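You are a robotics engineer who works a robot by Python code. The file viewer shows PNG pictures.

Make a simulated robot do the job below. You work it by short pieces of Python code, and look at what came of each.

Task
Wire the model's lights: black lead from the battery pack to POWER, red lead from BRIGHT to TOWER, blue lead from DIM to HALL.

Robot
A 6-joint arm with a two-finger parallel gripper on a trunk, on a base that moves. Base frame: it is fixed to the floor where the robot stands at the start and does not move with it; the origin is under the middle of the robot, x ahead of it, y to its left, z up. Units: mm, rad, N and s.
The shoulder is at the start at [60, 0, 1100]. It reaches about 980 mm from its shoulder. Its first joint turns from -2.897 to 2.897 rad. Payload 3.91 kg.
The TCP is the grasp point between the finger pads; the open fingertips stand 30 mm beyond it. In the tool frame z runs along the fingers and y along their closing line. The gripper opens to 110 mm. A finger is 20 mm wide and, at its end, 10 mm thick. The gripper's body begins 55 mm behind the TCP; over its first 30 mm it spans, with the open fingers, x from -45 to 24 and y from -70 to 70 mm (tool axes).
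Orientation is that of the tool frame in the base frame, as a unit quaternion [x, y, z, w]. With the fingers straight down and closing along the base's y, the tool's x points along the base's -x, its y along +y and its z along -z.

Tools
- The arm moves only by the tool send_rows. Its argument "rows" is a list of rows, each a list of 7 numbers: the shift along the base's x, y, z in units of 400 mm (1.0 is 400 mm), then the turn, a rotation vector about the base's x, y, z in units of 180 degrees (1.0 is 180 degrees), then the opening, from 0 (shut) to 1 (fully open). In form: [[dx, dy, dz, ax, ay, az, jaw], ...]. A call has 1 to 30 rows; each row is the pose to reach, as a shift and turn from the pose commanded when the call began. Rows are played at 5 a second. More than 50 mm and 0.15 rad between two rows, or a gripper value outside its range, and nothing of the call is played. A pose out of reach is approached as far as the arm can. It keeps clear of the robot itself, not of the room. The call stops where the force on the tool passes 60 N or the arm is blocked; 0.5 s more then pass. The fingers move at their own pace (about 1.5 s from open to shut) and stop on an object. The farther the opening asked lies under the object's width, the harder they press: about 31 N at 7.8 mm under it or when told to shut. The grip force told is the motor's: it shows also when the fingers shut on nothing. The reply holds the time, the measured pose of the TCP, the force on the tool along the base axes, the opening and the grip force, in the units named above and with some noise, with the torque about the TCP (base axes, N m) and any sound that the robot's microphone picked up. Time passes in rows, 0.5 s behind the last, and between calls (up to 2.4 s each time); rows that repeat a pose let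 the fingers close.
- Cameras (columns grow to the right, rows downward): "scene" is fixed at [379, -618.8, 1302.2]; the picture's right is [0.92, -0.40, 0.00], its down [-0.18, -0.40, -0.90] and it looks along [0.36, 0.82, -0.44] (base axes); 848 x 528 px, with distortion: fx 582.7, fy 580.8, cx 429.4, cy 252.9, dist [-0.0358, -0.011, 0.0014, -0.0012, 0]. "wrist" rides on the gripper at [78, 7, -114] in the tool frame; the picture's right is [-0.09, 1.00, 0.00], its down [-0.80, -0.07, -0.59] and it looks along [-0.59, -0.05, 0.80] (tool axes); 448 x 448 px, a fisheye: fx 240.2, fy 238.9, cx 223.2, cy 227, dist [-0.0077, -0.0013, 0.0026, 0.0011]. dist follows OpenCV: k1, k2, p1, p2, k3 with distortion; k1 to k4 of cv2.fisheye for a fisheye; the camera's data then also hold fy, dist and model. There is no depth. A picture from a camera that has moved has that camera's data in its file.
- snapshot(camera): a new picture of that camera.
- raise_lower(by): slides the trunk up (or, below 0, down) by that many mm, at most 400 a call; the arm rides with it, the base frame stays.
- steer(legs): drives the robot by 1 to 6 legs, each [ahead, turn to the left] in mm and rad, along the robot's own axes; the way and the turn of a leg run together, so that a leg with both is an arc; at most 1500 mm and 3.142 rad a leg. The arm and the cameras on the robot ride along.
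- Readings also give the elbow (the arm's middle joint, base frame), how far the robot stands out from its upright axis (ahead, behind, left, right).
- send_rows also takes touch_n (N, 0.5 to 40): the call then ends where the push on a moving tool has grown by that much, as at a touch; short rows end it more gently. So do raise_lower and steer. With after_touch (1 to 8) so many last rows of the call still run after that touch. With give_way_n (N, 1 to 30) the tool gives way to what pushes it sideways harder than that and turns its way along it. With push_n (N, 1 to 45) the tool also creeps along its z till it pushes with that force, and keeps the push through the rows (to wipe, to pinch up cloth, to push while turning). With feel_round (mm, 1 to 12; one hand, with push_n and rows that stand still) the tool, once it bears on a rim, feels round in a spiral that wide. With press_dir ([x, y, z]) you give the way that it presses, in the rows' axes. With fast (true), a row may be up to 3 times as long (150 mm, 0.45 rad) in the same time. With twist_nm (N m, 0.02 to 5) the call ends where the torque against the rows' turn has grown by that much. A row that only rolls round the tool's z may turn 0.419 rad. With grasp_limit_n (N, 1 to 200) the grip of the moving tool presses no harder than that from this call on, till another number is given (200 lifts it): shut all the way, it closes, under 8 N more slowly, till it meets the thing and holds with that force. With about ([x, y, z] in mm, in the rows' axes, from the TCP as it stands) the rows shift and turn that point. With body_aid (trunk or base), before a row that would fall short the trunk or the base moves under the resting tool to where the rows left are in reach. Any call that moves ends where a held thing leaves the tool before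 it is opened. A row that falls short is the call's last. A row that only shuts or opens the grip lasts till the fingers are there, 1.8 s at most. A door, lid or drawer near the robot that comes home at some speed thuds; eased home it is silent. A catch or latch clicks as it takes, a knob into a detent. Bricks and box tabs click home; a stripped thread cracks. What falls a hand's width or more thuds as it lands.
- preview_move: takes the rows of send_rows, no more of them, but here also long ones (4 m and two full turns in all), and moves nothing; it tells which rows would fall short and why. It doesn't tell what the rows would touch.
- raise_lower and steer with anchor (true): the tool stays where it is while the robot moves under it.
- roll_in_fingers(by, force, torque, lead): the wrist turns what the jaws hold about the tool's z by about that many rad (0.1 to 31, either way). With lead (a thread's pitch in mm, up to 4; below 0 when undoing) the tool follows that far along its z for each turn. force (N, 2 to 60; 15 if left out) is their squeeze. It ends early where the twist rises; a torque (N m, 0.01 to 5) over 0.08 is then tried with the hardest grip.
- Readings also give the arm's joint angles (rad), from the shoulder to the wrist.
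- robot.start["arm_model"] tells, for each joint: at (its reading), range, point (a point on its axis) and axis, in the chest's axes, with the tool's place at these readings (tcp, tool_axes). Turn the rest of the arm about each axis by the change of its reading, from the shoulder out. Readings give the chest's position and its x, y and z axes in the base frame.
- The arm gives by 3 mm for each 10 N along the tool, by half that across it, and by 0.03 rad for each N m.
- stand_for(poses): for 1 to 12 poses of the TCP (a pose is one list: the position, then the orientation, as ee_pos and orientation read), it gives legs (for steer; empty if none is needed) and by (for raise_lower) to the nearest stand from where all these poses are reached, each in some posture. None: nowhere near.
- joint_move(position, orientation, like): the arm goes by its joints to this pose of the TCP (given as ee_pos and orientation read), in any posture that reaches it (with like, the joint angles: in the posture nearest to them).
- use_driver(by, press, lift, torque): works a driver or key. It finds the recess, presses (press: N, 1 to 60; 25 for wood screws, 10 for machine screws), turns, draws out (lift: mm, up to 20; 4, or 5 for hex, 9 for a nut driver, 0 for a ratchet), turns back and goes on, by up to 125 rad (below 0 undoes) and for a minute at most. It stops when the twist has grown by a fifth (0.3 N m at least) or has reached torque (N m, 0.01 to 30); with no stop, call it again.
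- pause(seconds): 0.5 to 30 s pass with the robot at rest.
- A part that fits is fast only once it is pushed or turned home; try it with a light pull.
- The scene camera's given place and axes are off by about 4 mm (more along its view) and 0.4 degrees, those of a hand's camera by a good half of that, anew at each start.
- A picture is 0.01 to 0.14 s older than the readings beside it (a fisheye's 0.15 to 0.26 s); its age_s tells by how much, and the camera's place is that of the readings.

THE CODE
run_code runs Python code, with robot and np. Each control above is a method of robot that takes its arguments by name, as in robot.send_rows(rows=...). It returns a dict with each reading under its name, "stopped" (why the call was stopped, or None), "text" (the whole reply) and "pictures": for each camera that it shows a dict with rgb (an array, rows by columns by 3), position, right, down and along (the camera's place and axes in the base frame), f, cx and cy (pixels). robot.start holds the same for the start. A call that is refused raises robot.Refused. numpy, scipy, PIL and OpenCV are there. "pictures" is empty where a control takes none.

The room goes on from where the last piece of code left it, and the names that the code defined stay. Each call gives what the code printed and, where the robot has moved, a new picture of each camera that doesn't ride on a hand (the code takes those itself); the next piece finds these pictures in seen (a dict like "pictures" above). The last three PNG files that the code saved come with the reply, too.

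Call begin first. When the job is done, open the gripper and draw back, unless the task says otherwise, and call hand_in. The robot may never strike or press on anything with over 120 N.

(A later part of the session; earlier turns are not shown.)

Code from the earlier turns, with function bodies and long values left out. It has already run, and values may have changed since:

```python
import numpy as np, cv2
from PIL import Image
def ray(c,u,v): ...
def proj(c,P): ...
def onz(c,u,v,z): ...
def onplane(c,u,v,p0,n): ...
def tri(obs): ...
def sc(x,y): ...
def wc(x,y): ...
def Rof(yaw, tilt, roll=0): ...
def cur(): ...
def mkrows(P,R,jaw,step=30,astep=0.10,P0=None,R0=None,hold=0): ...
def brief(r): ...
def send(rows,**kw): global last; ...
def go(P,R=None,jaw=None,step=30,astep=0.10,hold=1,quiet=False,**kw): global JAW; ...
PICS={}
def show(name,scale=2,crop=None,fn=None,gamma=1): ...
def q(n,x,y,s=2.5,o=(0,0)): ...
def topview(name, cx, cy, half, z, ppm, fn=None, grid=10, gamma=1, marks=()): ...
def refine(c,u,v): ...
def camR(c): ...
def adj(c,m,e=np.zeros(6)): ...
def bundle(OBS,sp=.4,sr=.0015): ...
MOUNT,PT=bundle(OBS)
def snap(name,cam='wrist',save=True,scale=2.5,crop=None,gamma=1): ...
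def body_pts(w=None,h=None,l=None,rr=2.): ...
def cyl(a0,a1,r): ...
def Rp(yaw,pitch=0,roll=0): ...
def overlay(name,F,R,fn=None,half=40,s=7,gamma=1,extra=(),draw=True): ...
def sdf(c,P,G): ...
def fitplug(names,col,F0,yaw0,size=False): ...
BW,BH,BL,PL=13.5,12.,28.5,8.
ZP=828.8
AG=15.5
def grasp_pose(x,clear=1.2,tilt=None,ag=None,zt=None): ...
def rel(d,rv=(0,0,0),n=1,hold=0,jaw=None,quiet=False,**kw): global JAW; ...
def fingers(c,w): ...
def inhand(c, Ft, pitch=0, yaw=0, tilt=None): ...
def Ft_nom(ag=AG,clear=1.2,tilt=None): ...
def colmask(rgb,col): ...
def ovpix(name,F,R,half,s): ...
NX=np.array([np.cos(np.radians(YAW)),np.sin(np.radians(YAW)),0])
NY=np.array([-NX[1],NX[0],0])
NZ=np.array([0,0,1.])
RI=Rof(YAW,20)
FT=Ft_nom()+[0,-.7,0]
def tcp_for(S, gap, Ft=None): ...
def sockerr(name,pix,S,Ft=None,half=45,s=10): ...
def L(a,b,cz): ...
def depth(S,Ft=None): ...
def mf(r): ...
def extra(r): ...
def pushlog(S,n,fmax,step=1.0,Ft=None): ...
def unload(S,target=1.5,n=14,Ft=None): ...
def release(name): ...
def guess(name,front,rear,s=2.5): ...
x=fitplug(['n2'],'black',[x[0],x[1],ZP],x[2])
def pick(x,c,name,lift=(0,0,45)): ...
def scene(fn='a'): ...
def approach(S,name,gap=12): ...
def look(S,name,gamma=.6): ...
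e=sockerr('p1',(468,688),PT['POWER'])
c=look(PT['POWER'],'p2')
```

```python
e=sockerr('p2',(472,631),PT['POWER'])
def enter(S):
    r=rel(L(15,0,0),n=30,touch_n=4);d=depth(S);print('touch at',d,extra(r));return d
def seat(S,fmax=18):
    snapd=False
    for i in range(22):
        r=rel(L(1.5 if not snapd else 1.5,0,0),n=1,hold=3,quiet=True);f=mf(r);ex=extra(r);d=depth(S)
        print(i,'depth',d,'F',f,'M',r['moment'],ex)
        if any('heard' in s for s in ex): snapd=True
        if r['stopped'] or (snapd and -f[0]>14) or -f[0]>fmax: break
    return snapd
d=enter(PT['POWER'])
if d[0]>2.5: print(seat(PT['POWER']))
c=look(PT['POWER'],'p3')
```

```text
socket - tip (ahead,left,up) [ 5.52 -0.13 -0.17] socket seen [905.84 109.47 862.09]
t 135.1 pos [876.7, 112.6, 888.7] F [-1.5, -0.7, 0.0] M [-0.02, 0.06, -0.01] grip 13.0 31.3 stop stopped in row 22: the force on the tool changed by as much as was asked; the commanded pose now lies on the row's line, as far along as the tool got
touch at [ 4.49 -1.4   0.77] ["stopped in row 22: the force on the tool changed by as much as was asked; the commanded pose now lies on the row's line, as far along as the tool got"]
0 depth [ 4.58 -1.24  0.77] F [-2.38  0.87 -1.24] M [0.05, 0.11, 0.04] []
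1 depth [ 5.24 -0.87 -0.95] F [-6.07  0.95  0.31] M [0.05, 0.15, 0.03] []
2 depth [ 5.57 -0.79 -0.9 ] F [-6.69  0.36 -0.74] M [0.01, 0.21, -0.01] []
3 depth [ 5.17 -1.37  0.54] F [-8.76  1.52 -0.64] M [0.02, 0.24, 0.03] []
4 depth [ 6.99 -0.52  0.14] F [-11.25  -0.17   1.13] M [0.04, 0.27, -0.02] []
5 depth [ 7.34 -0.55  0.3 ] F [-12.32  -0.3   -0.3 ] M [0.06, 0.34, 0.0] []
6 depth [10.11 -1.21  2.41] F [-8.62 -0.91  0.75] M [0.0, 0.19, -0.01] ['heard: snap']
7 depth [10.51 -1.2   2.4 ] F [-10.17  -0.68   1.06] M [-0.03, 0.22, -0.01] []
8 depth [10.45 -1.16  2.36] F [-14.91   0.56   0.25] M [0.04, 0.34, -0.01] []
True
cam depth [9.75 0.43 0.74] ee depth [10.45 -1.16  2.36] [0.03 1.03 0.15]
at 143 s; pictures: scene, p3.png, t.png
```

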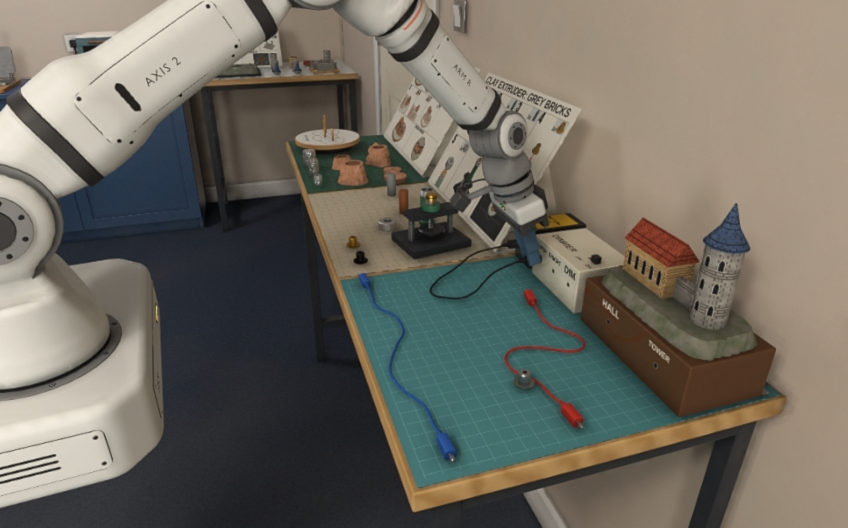

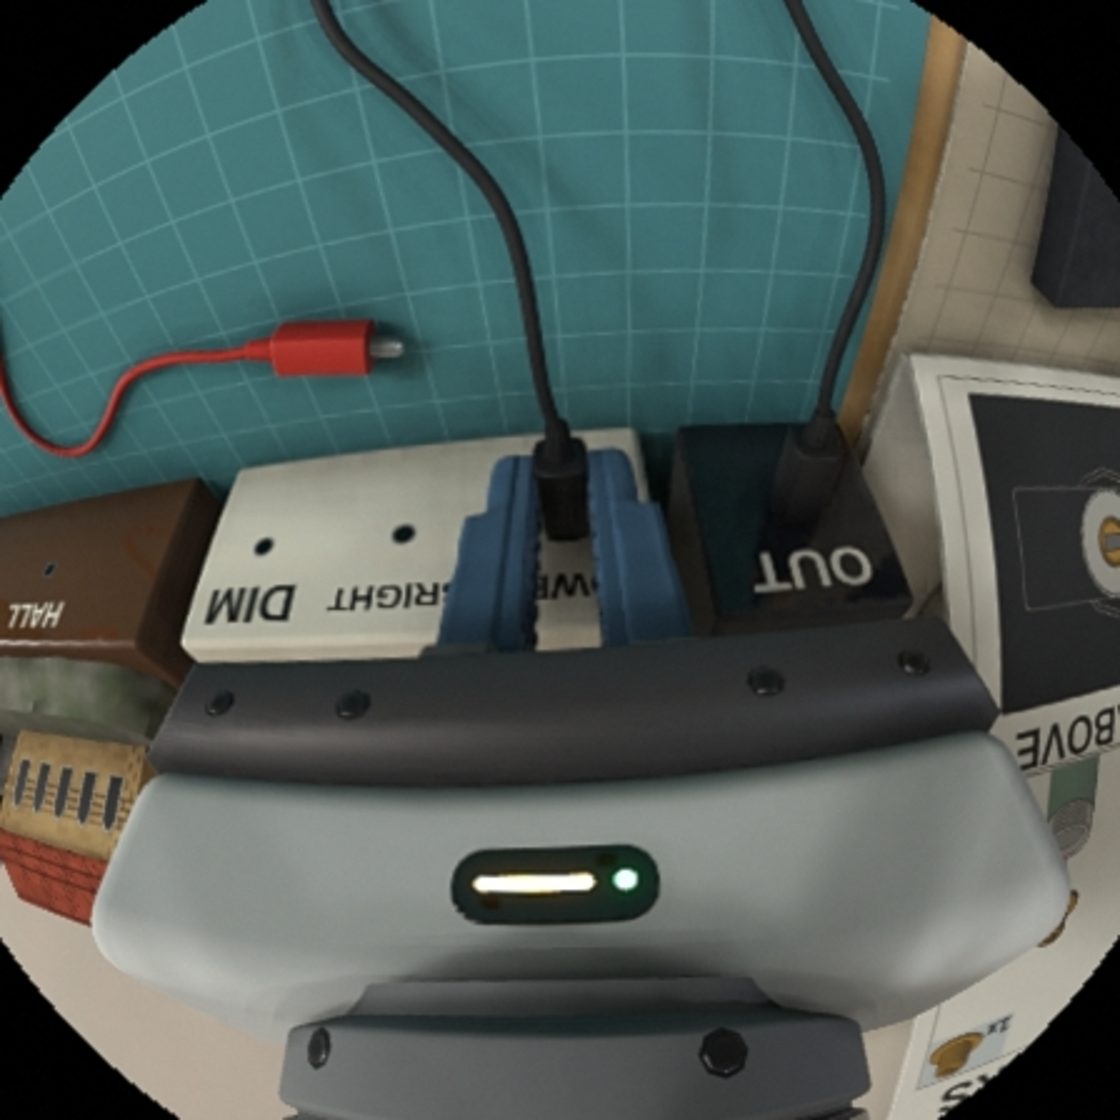

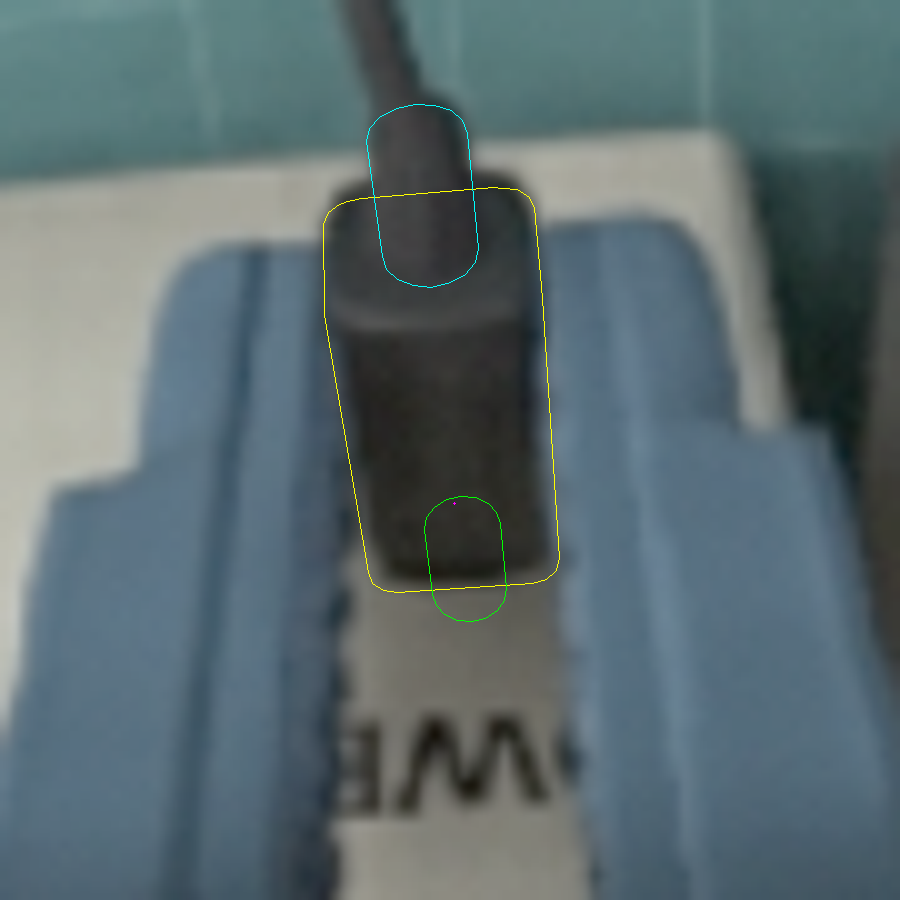

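```python
unload(PT['POWER'])
release('c')
go([830,70,965],Rof(20,10))
go([830,55,960],Rof(65,10));snap('r3')
```

```text
0 depth [10.51 -1.16  2.3 ] F [-10.47  -0.82  -0.17] M [0.01, 0.25, -0.02] []
1 depth [10.53 -1.21  2.31] F [-6.11 -0.66  0.41] M [0.03, 0.16, -0.02] []
2 depth [10.53 -1.21  2.31] F [-3.83 -1.03 -0.85] M [0.01, 0.1, -0.03] []
3 depth [10.54 -1.21  2.31] F [-0.98  0.08 -1.64] M [0.01, 0.1, -0.01] []
4 depth [10.59 -1.11  2.36] F [ 1.7  -1.06 -2.25] M [-0.03, 0.0, -0.04] []
t 149.8 pos [885.0, 113.7, 888.7] F [-0.3, 0.7, -0.1] M [0.02, -0.02, 0.03] grip 29.8 0.1 stop None
[]
t 151.4 pos [872.2, 113.8, 930.4] F [-0.2, -0.4, -0.3] M [0.03, 0.03, 0.01] grip 29.8 0.0 stop None
[]
t 153.0 pos [830.7, 68.4, 963.4] F [-0.9, 0.2, 0.1] M [0.02, 0.0, 0.0] grip 29.8 0.1 stop None
t 155.0 pos [829.6, 56.5, 958.8] F [0.1, 0.4, 0.0] M [-0.04, -0.02, 0.01] grip 29.8 0.0 stop None
at 155 s; pictures: scene, c.png, r3.png
```

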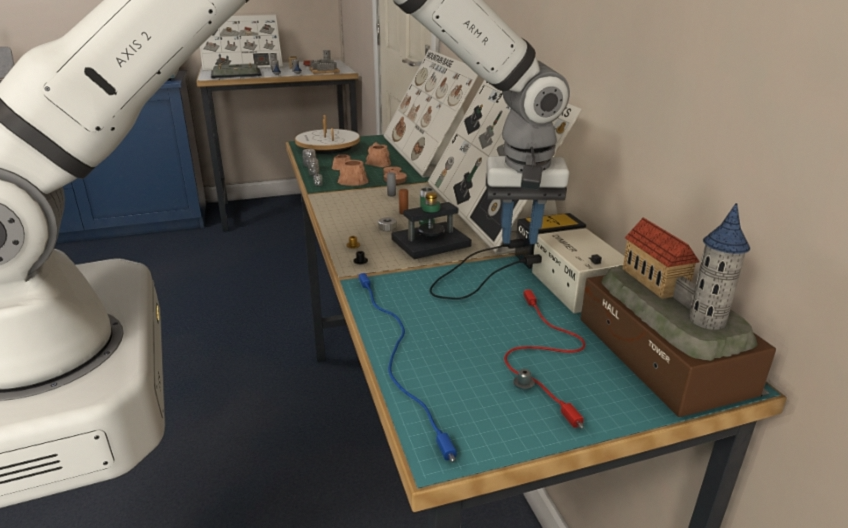

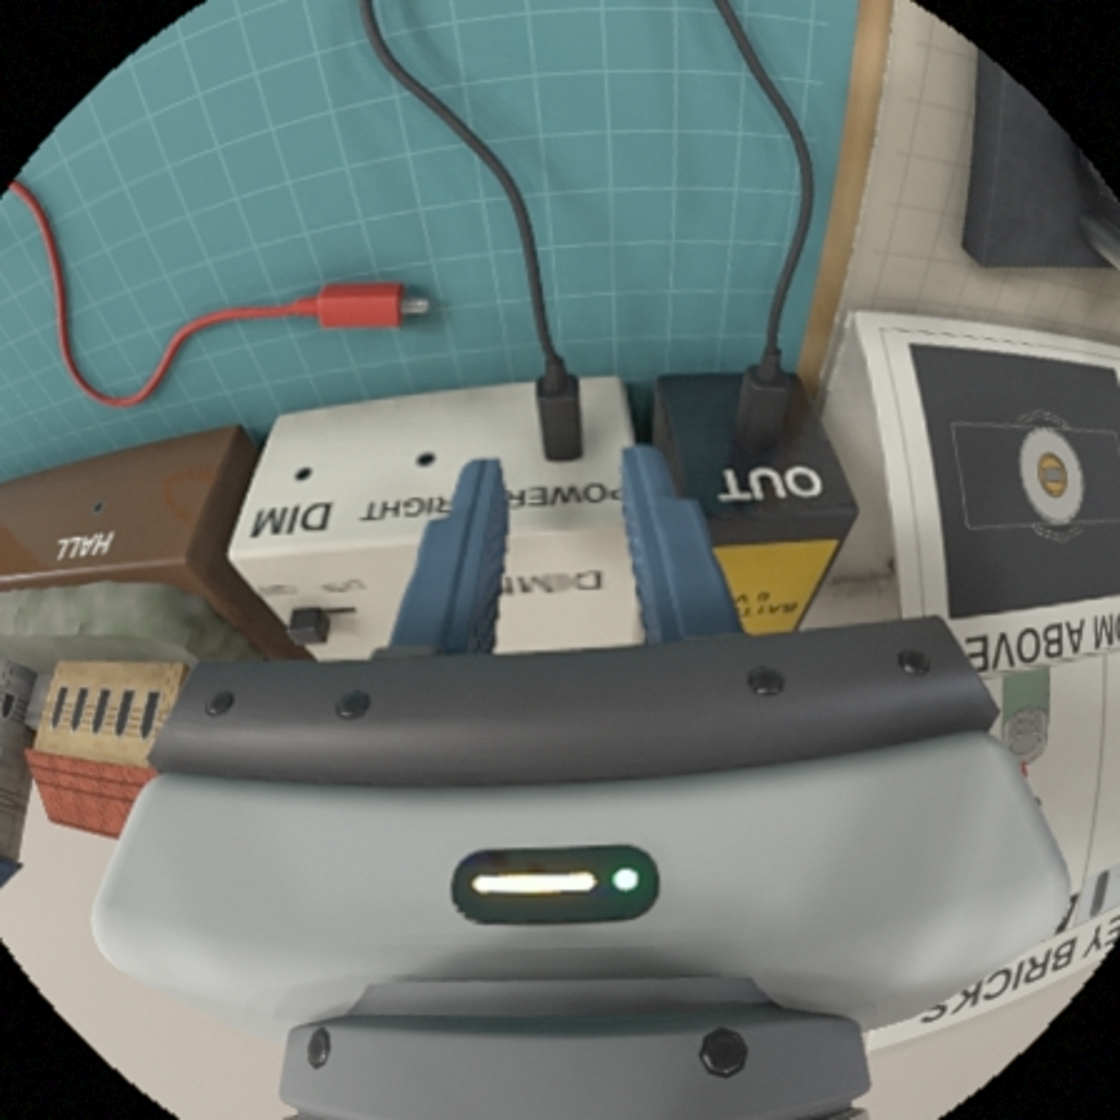

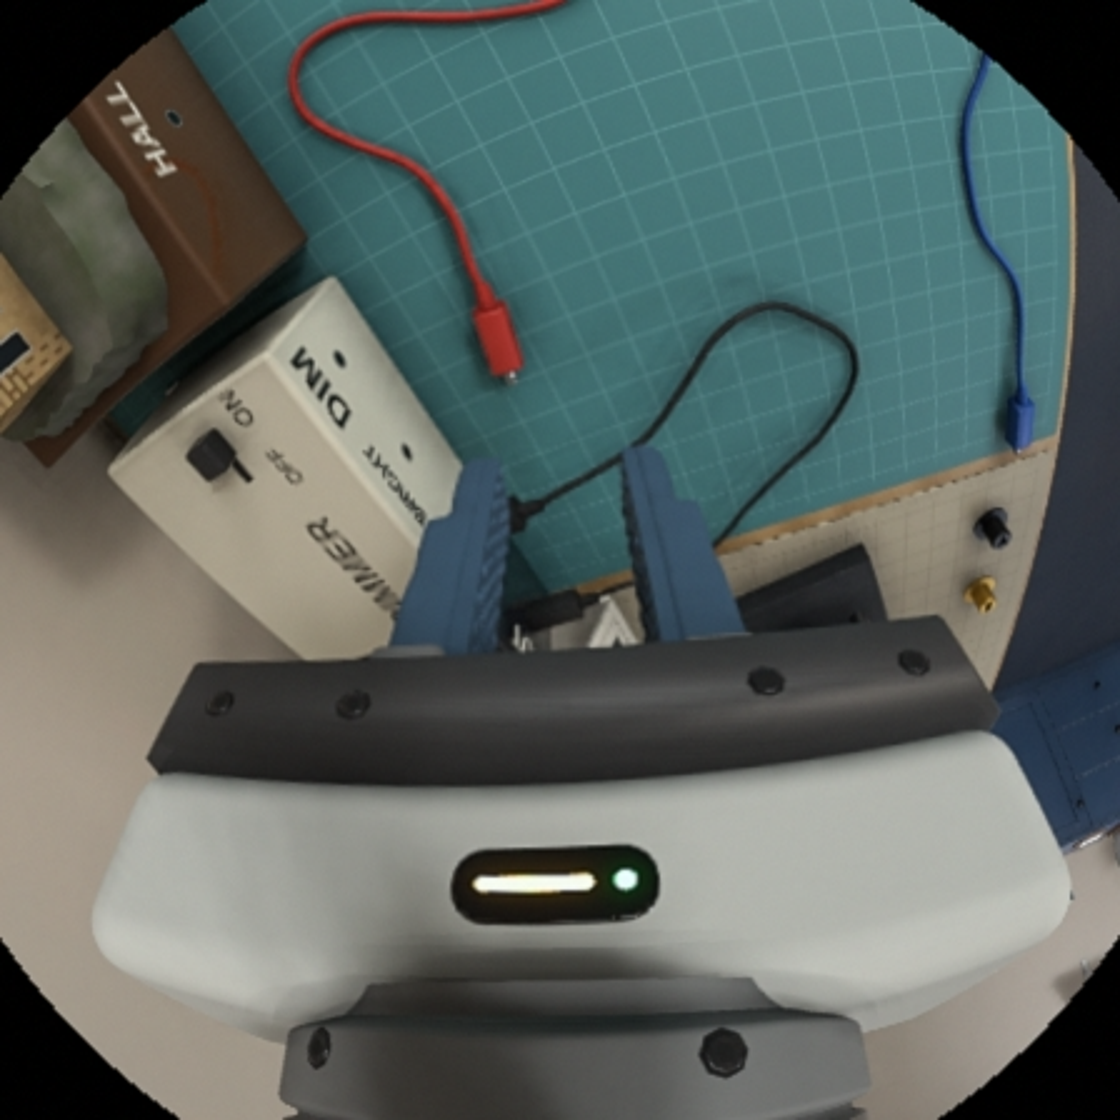

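```python
x=guess('r3',(507,371),(491,312));x=fitplug(['r3'],'red',[x[0],x[1],ZP],x[2]);print(x)
overlay('r3',[x[0],x[1],ZP],Rp(x[2]),'t.png',half=60,gamma=.7)
C=np.array([x[0],x[1]])-AG*np.array([np.cos(np.radians(x[2])),np.sin(np.radians(x[2]))])
for yw in(x[2],70,65,60):
    xx=np.r_[C+AG*np.array([np.cos(np.radians(yw)),np.sin(np.radians(yw))]),yw]
    G,RG=grasp_pose(xx);pts=G+RG.apply([[24,-70,-55],[0,-70,-55],[-24,-70,-55],[-45,-70,-55]])
    print(yw,[(round(float((p_-PT['DIM'])@NX),1),round(float(p_[1])),round(float(p_[2]))) for p_ in pts])
print(tri([q('r3',275,352),q('c',229,556),q('k3',499,572)]),tri([q('r3',212,457),q('c',308,628)]))
```

```text
[856.9   65.59  73.51]
73.51471260348013 [(12.0, -19, 899), (16.2, 3, 907), (20.4, 25, 915), (24.1, 44, 922)]
70 [(8.0, -22, 899), (13.5, -1, 907), (19.1, 21, 915), (24.0, 39, 922)]
65 [(1.9, -26, 899), (9.4, -5, 907), (16.8, 15, 915), (23.3, 33, 922)]
60 [(-4.6, -29, 899), (4.7, -9, 907), (14.0, 10, 915), (22.1, 27, 922)]
(array([893.35,  -7.02, 895.69]), [1.0, 2.2, 2.0]) (array([934.15,   5.85, 906.25]), [0.2, 0.2])
at 155 s; pictures: t.png
```

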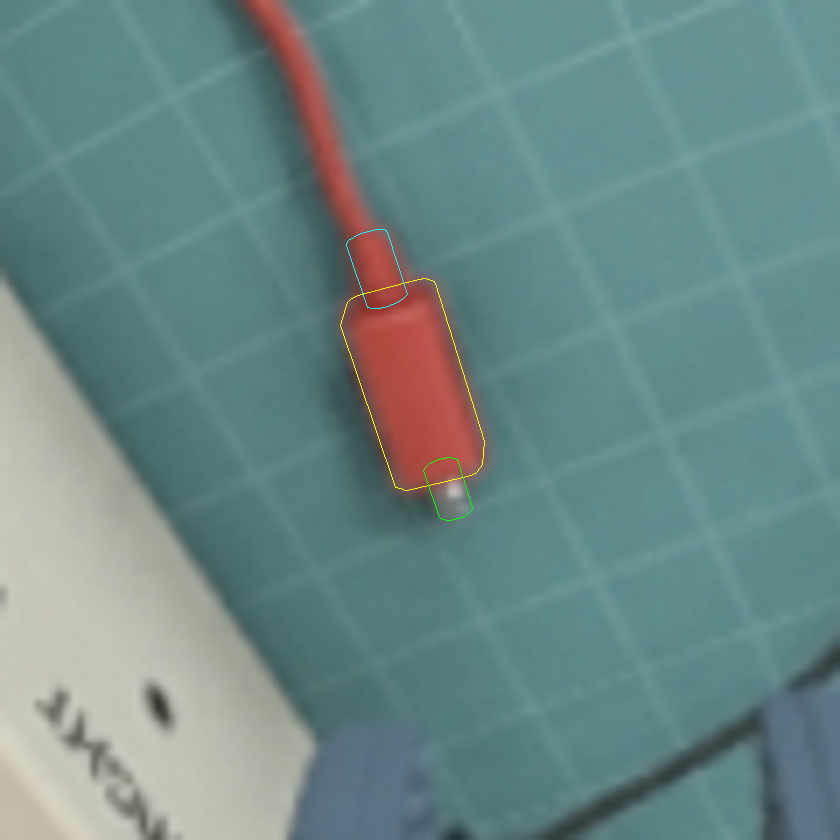

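```python
def skew(x,yw):
    C=np.array([x[0],x[1]])-AG*np.array([np.cos(np.radians(x[2])),np.sin(np.radians(x[2]))])
    return np.r_[C+AG*np.array([np.cos(np.radians(yw)),np.sin(np.radians(yw))]),yw]
G,RG=grasp_pose(skew(x,58))
go(G+[0,0,55],RG,jaw=.3,step=15)
go(G+[0,0,28],RG,hold=2,step=6,touch_n=3)
c=snap('r4');x=fitplug(['r4'],'red',[x[0],x[1],ZP],x[2]);print(x,c['Pt'])
overlay('r4',[x[0],x[1],ZP],Rp(x[2]),'t.png',half=60,gamma=.7)
snap('a',cam='scene',scale=5,crop=(450,170,650,350),gamma=.8)
```

```text
t 156.3 pos [845.8, 43.2, 911.0] F [-1.1, -0.7, 0.0] M [0.01, -0.03, -0.04] grip 33.0 0.1 stop None
t 158.0 pos [848.7, 41.3, 883.9] F [-0.2, -0.4, 0.3] M [-0.01, -0.01, -0.04] grip 33.0 0.0 stop None
[858.17  64.21  73.6 ] [848.5   41.48 883.91]
at 158 s; pictures: scene, r4.png, t.png, a.png
```

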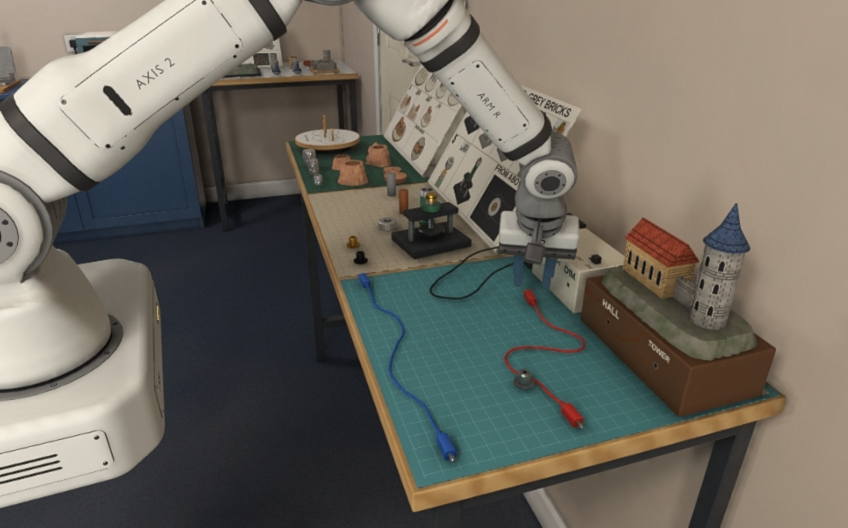

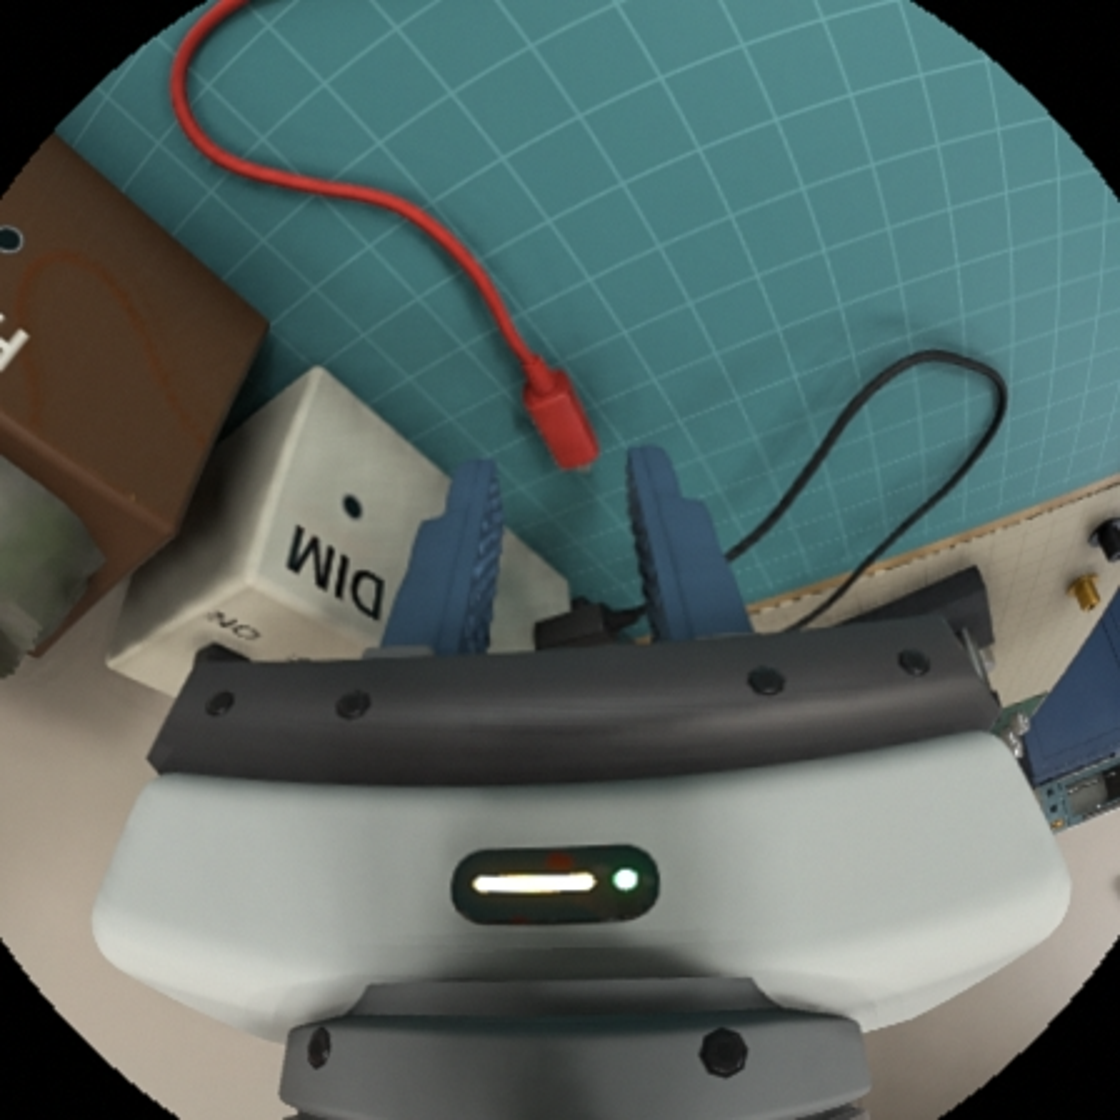

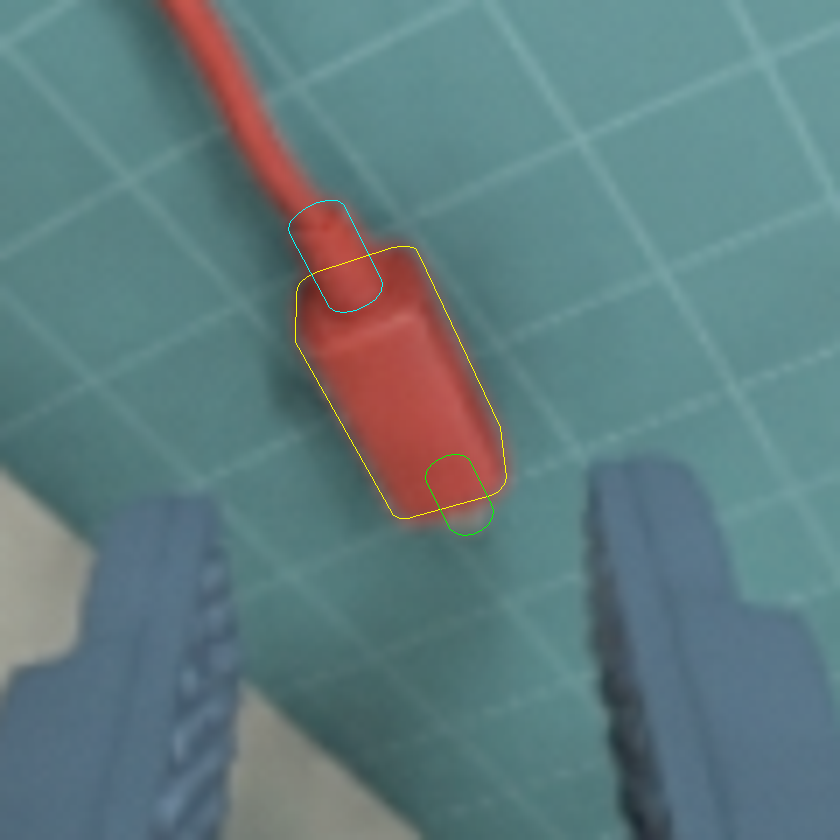

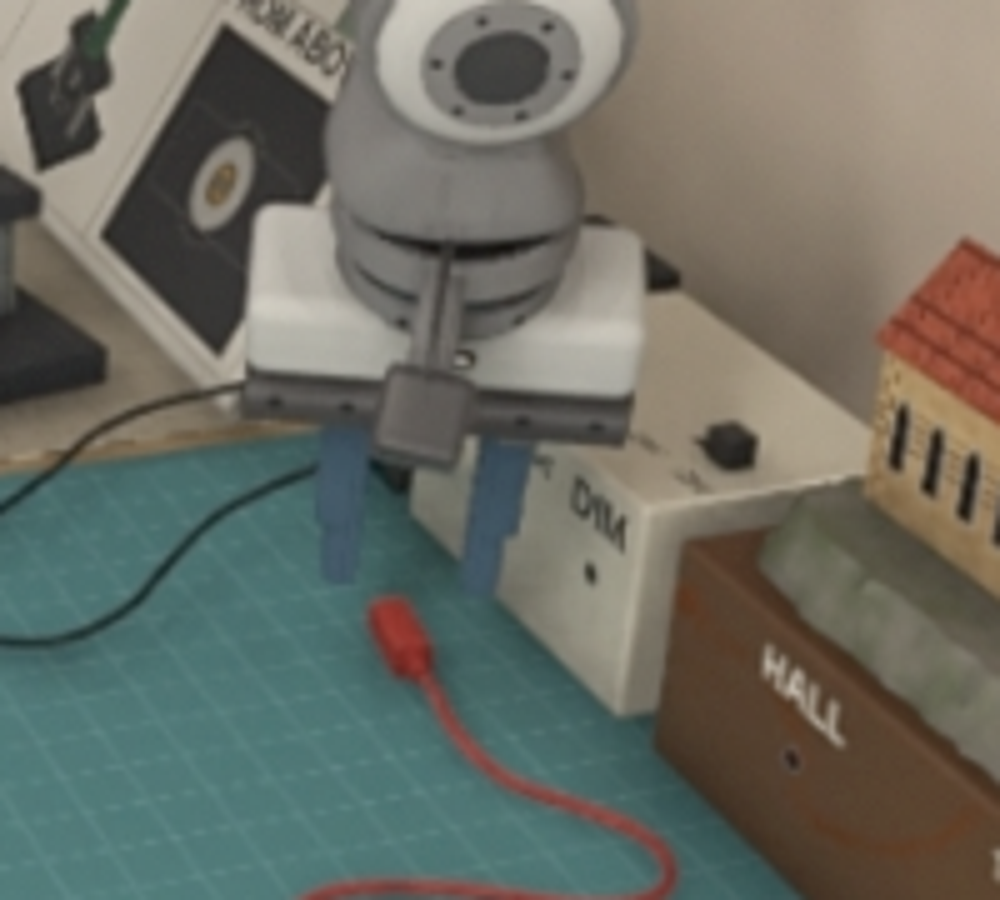

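```python
ok=pick(skew(x,58),c,'rf',lift=(-8,0,45))
if ok: 
    go([845,55,910],Rof(10,20),step=10);scene('a')
```

```text
shift [ -0.74  -0.47 -23.6 ] [-0.38 -0.22  0.23]
t 160.4 pos [850.2, 40.0, 860.1] F [0.7, 0.5, 0.6] M [0.01, 0.06, 0.01] grip 33.0 0.0 stop None
t 164.5 pos [847.7, 39.6, 853.1] F [-0.7, 0.1, 0.7] M [0.04, 0.03, 0.01] grip 32.8 0.2 stop stopped in row 18: the force on the tool changed by as much as was asked; the commanded pose now lies on the row's line, as far along as the tool got
t 164.9 pos [847.9, 38.9, 854.0] F [0.1, -0.2, 0.3] M [-0.01, -0.02, 0.02] grip 33.0 0.1 stop None
t 166.7 pos [848.1, 38.9, 853.8] F [0.3, 0.0, 1.4] M [0.0, 0.03, 0.0] grip 13.1 31.2 stop None
t 168.3 pos [839.8, 40.3, 899.1] F [-0.2, -0.7, 0.2] M [-0.01, 0.0, -0.02] grip 13.1 30.8 stop None
[]
t 170.5 pos [845.1, 56.6, 910.9] F [1.0, 0.6, 0.0] M [-0.01, 0.04, -0.02] grip 13.1 31.1 stop None
at 171 s; pictures: scene, t.png, a.png
```

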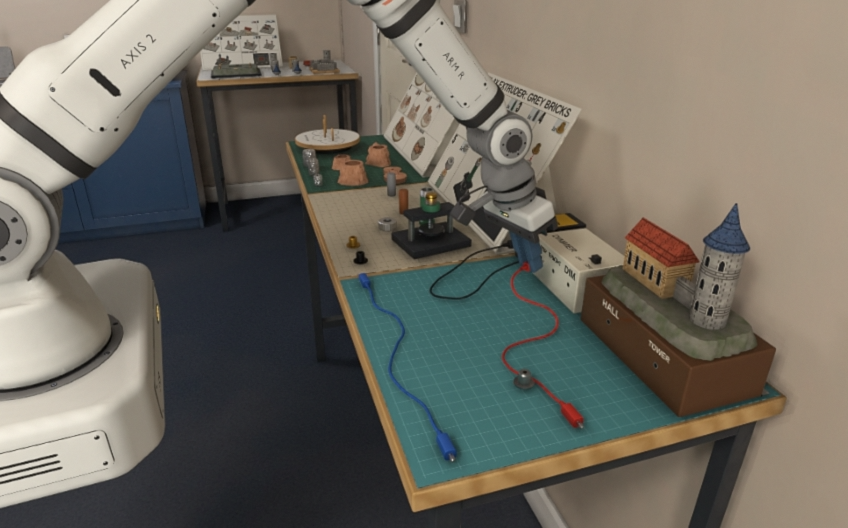

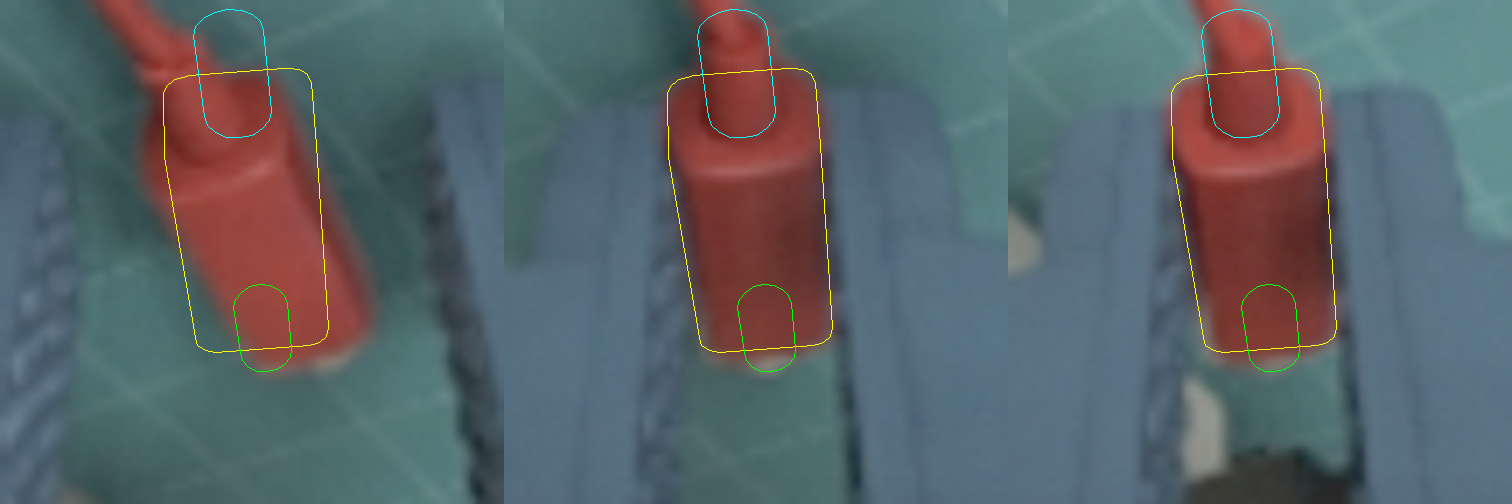

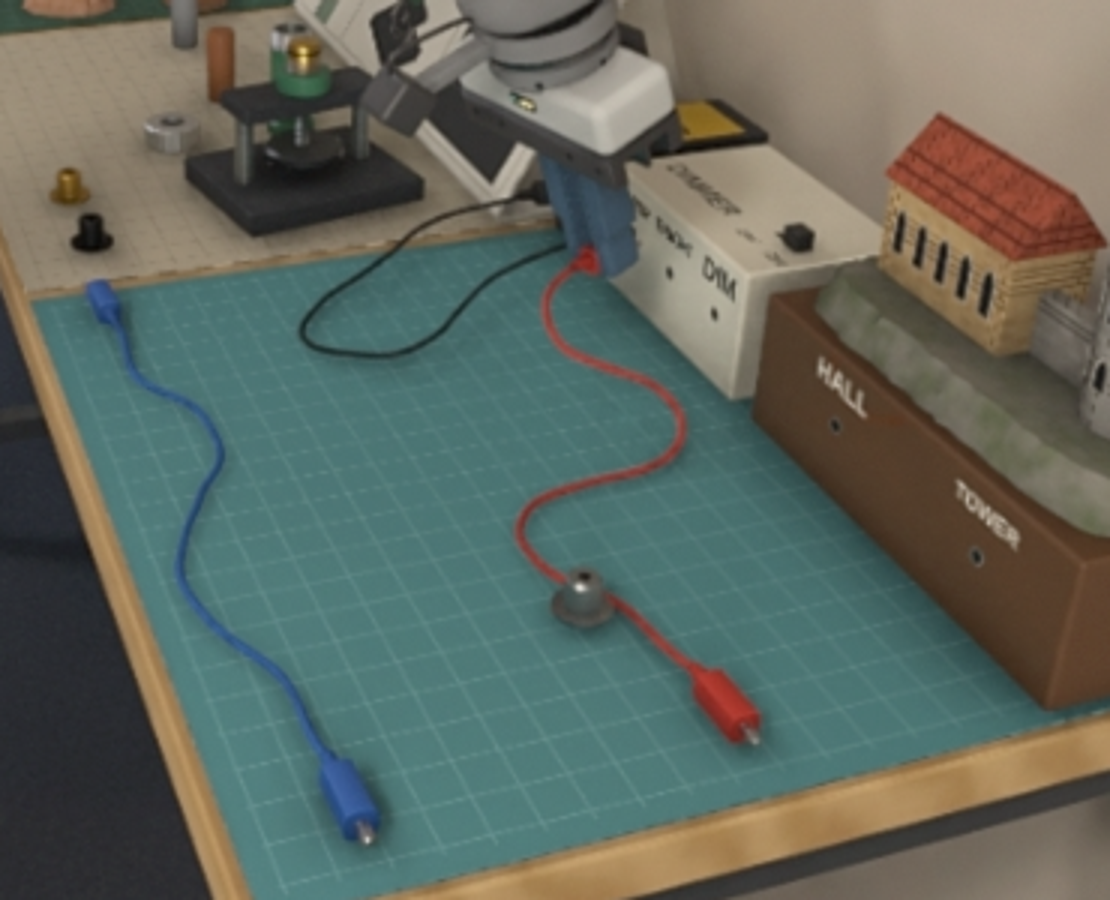

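```python
FT0=FT.copy()
def setFT(a=0,l=0,h=0):
    global FT
    FT=FT0+Rof(0,20).inv().apply([a,l,h])
setFT(.4,.1,.7)
c=approach(PT['BRIGHT'],'q1')
```

```text
t 171.6 pos [839.9, 68.1, 907.0] F [1.2, -0.2, 0.2] M [0.02, 0.01, -0.01] grip 13.1 31.6 stop None
t 172.9 pos [855.0, 67.7, 886.3] F [0.4, 1.4, 0.6] M [0.0, 0.03, -0.02] grip 13.0 30.8 stop None
cam depth [-13.13   0.71   0.01] ee depth [-12.13  -0.16  -1.03] [0.39 0.23 0.01]
at 173 s; pictures: scene, q1.png, t.png
```

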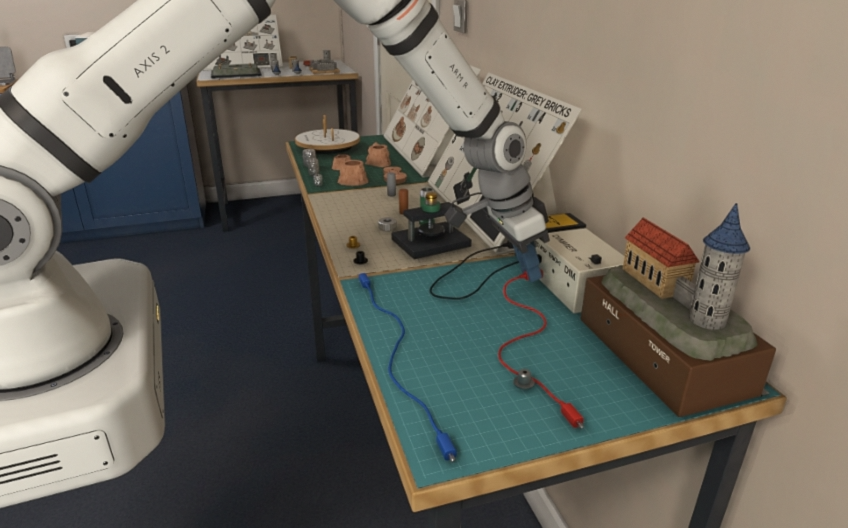

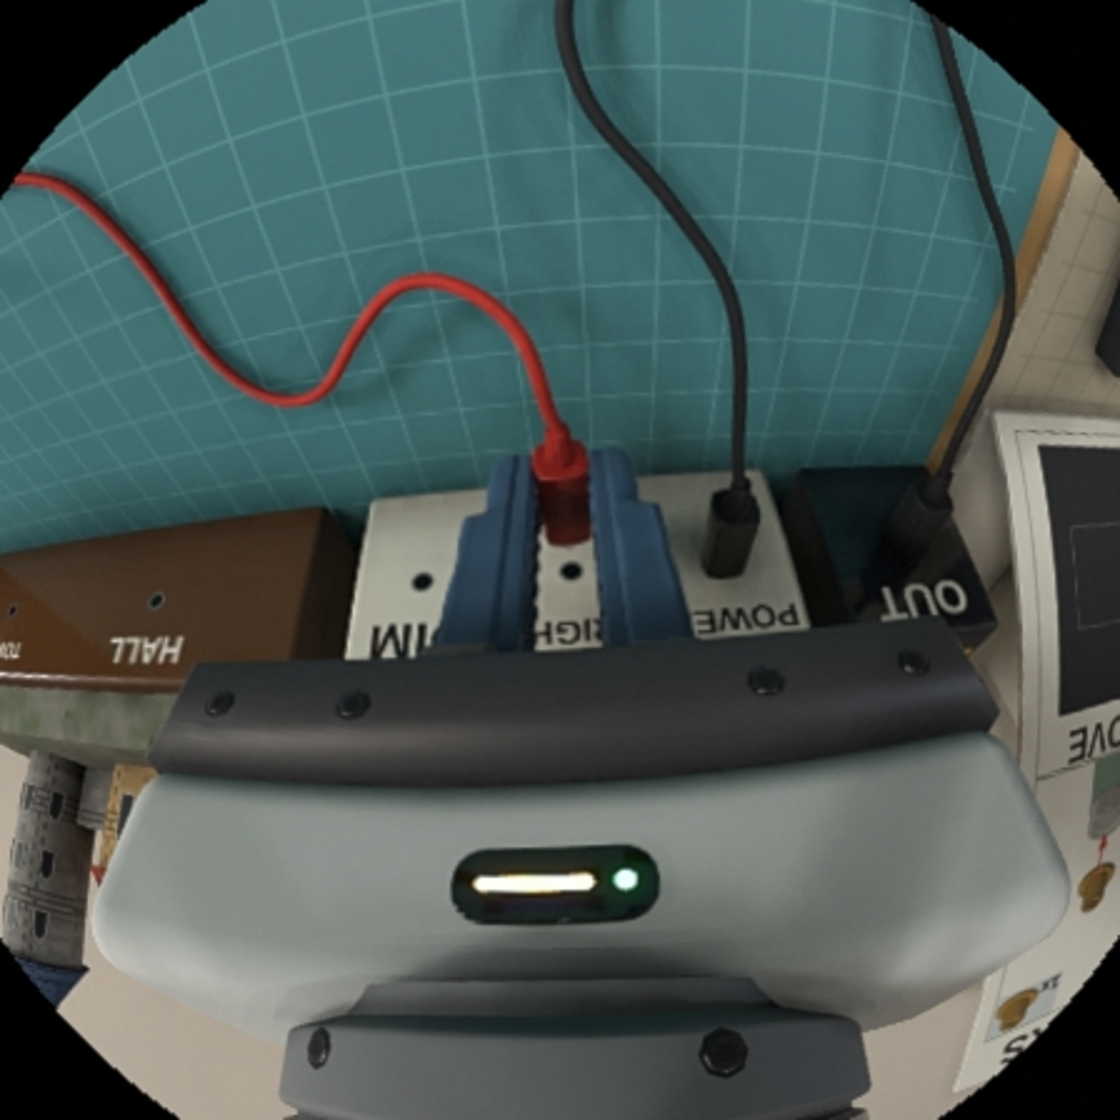

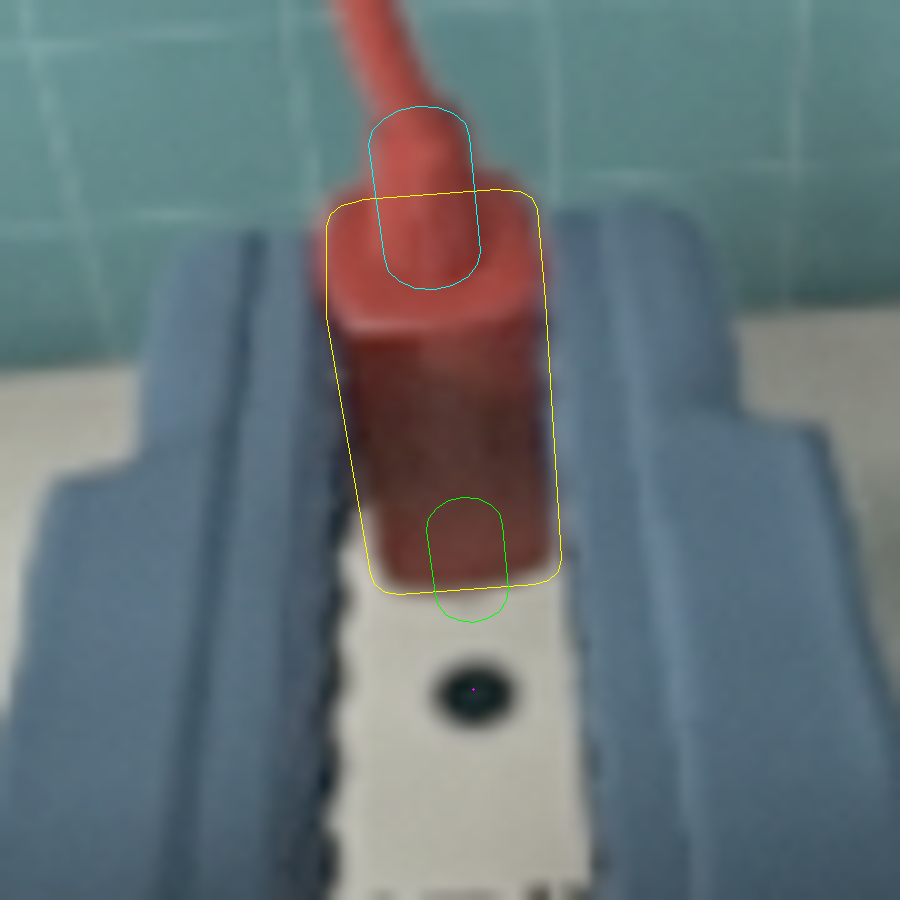

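```python
S=PT['BRIGHT'];e=sockerr('q1',(476,694),S)
rel(L(e[0]-5.5,e[1],e[2]),n=4,hold=2)
c=look(S,'q2');Image.open('t.png').save('t0.png')
d=enter(S)
if d[0]>2.5: print(seat(S))
c=look(S,'q3')
```

```text
socket - tip (ahead,left,up) [13.13 -0.53  0.5 ] socket seen [900.96  62.9  861.82]
t 174.2 pos [863.1, 67.0, 887.9] F [0.4, -0.7, -0.2] M [0.01, 0.02, -0.02] grip 13.0 31.3 stop None
cam depth [-3.89  0.52 -0.54] ee depth [-4.   -0.06  0.57] [0.39 0.29 0.  ]
t 178.4 pos [870.4, 66.0, 888.4] F [-0.7, -0.1, -0.1] M [0.01, 0.01, 0.01] grip 13.0 30.7 stop stopped in row 18: the force on the tool changed by as much as was asked; the commanded pose now lies on the row's line, as far along as the tool got
touch at [ 3.37 -0.33  1.07] ["stopped in row 18: the force on the tool changed by as much as was asked; the commanded pose now lies on the row's line, as far along as the tool got"]
0 depth [ 3.3  -0.27  1.01] F [-3.07 -1.32  1.16] M [0.01, 0.07, -0.01] []
1 depth [ 5.29 -0.42  0.26] F [-5.2  -0.25  1.59] M [0.0, 0.09, 0.02] []
2 depth [ 4.33 -0.54  2.31] F [-6.92  0.97  2.28] M [-0.01, 0.09, 0.02] []
3 depth [6.27 0.16 1.51] F [-8.49 -0.78  2.4 ] M [-0.01, 0.16, -0.07] []
4 depth [ 5.97 -0.33  1.56] F [-10.71  -0.84   2.27] M [0.01, 0.22, -0.01] []
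5 depth [ 8.65 -0.46  0.91] F [-8.95  0.19  1.67] M [0.03, 0.17, -0.01] []
6 depth [10.83 -1.29  1.41] F [-9.11 -0.6   2.06] M [0.0, 0.19, -0.02] ['heard: snap']
7 depth [10.99 -1.33  1.46] F [-11.9   -0.78   2.27] M [0.04, 0.21, 0.0] []
8 depth [10.99 -1.37  1.45] F [-14.35   0.07   2.64] M [0.02, 0.27, 0.0] []
True
cam depth [8.77 0.25 1.11] ee depth [10.99 -1.37  1.45] [0.16 1.03 0.13]
at 187 s; pictures: scene, t0.png, q3.png, t.png
```

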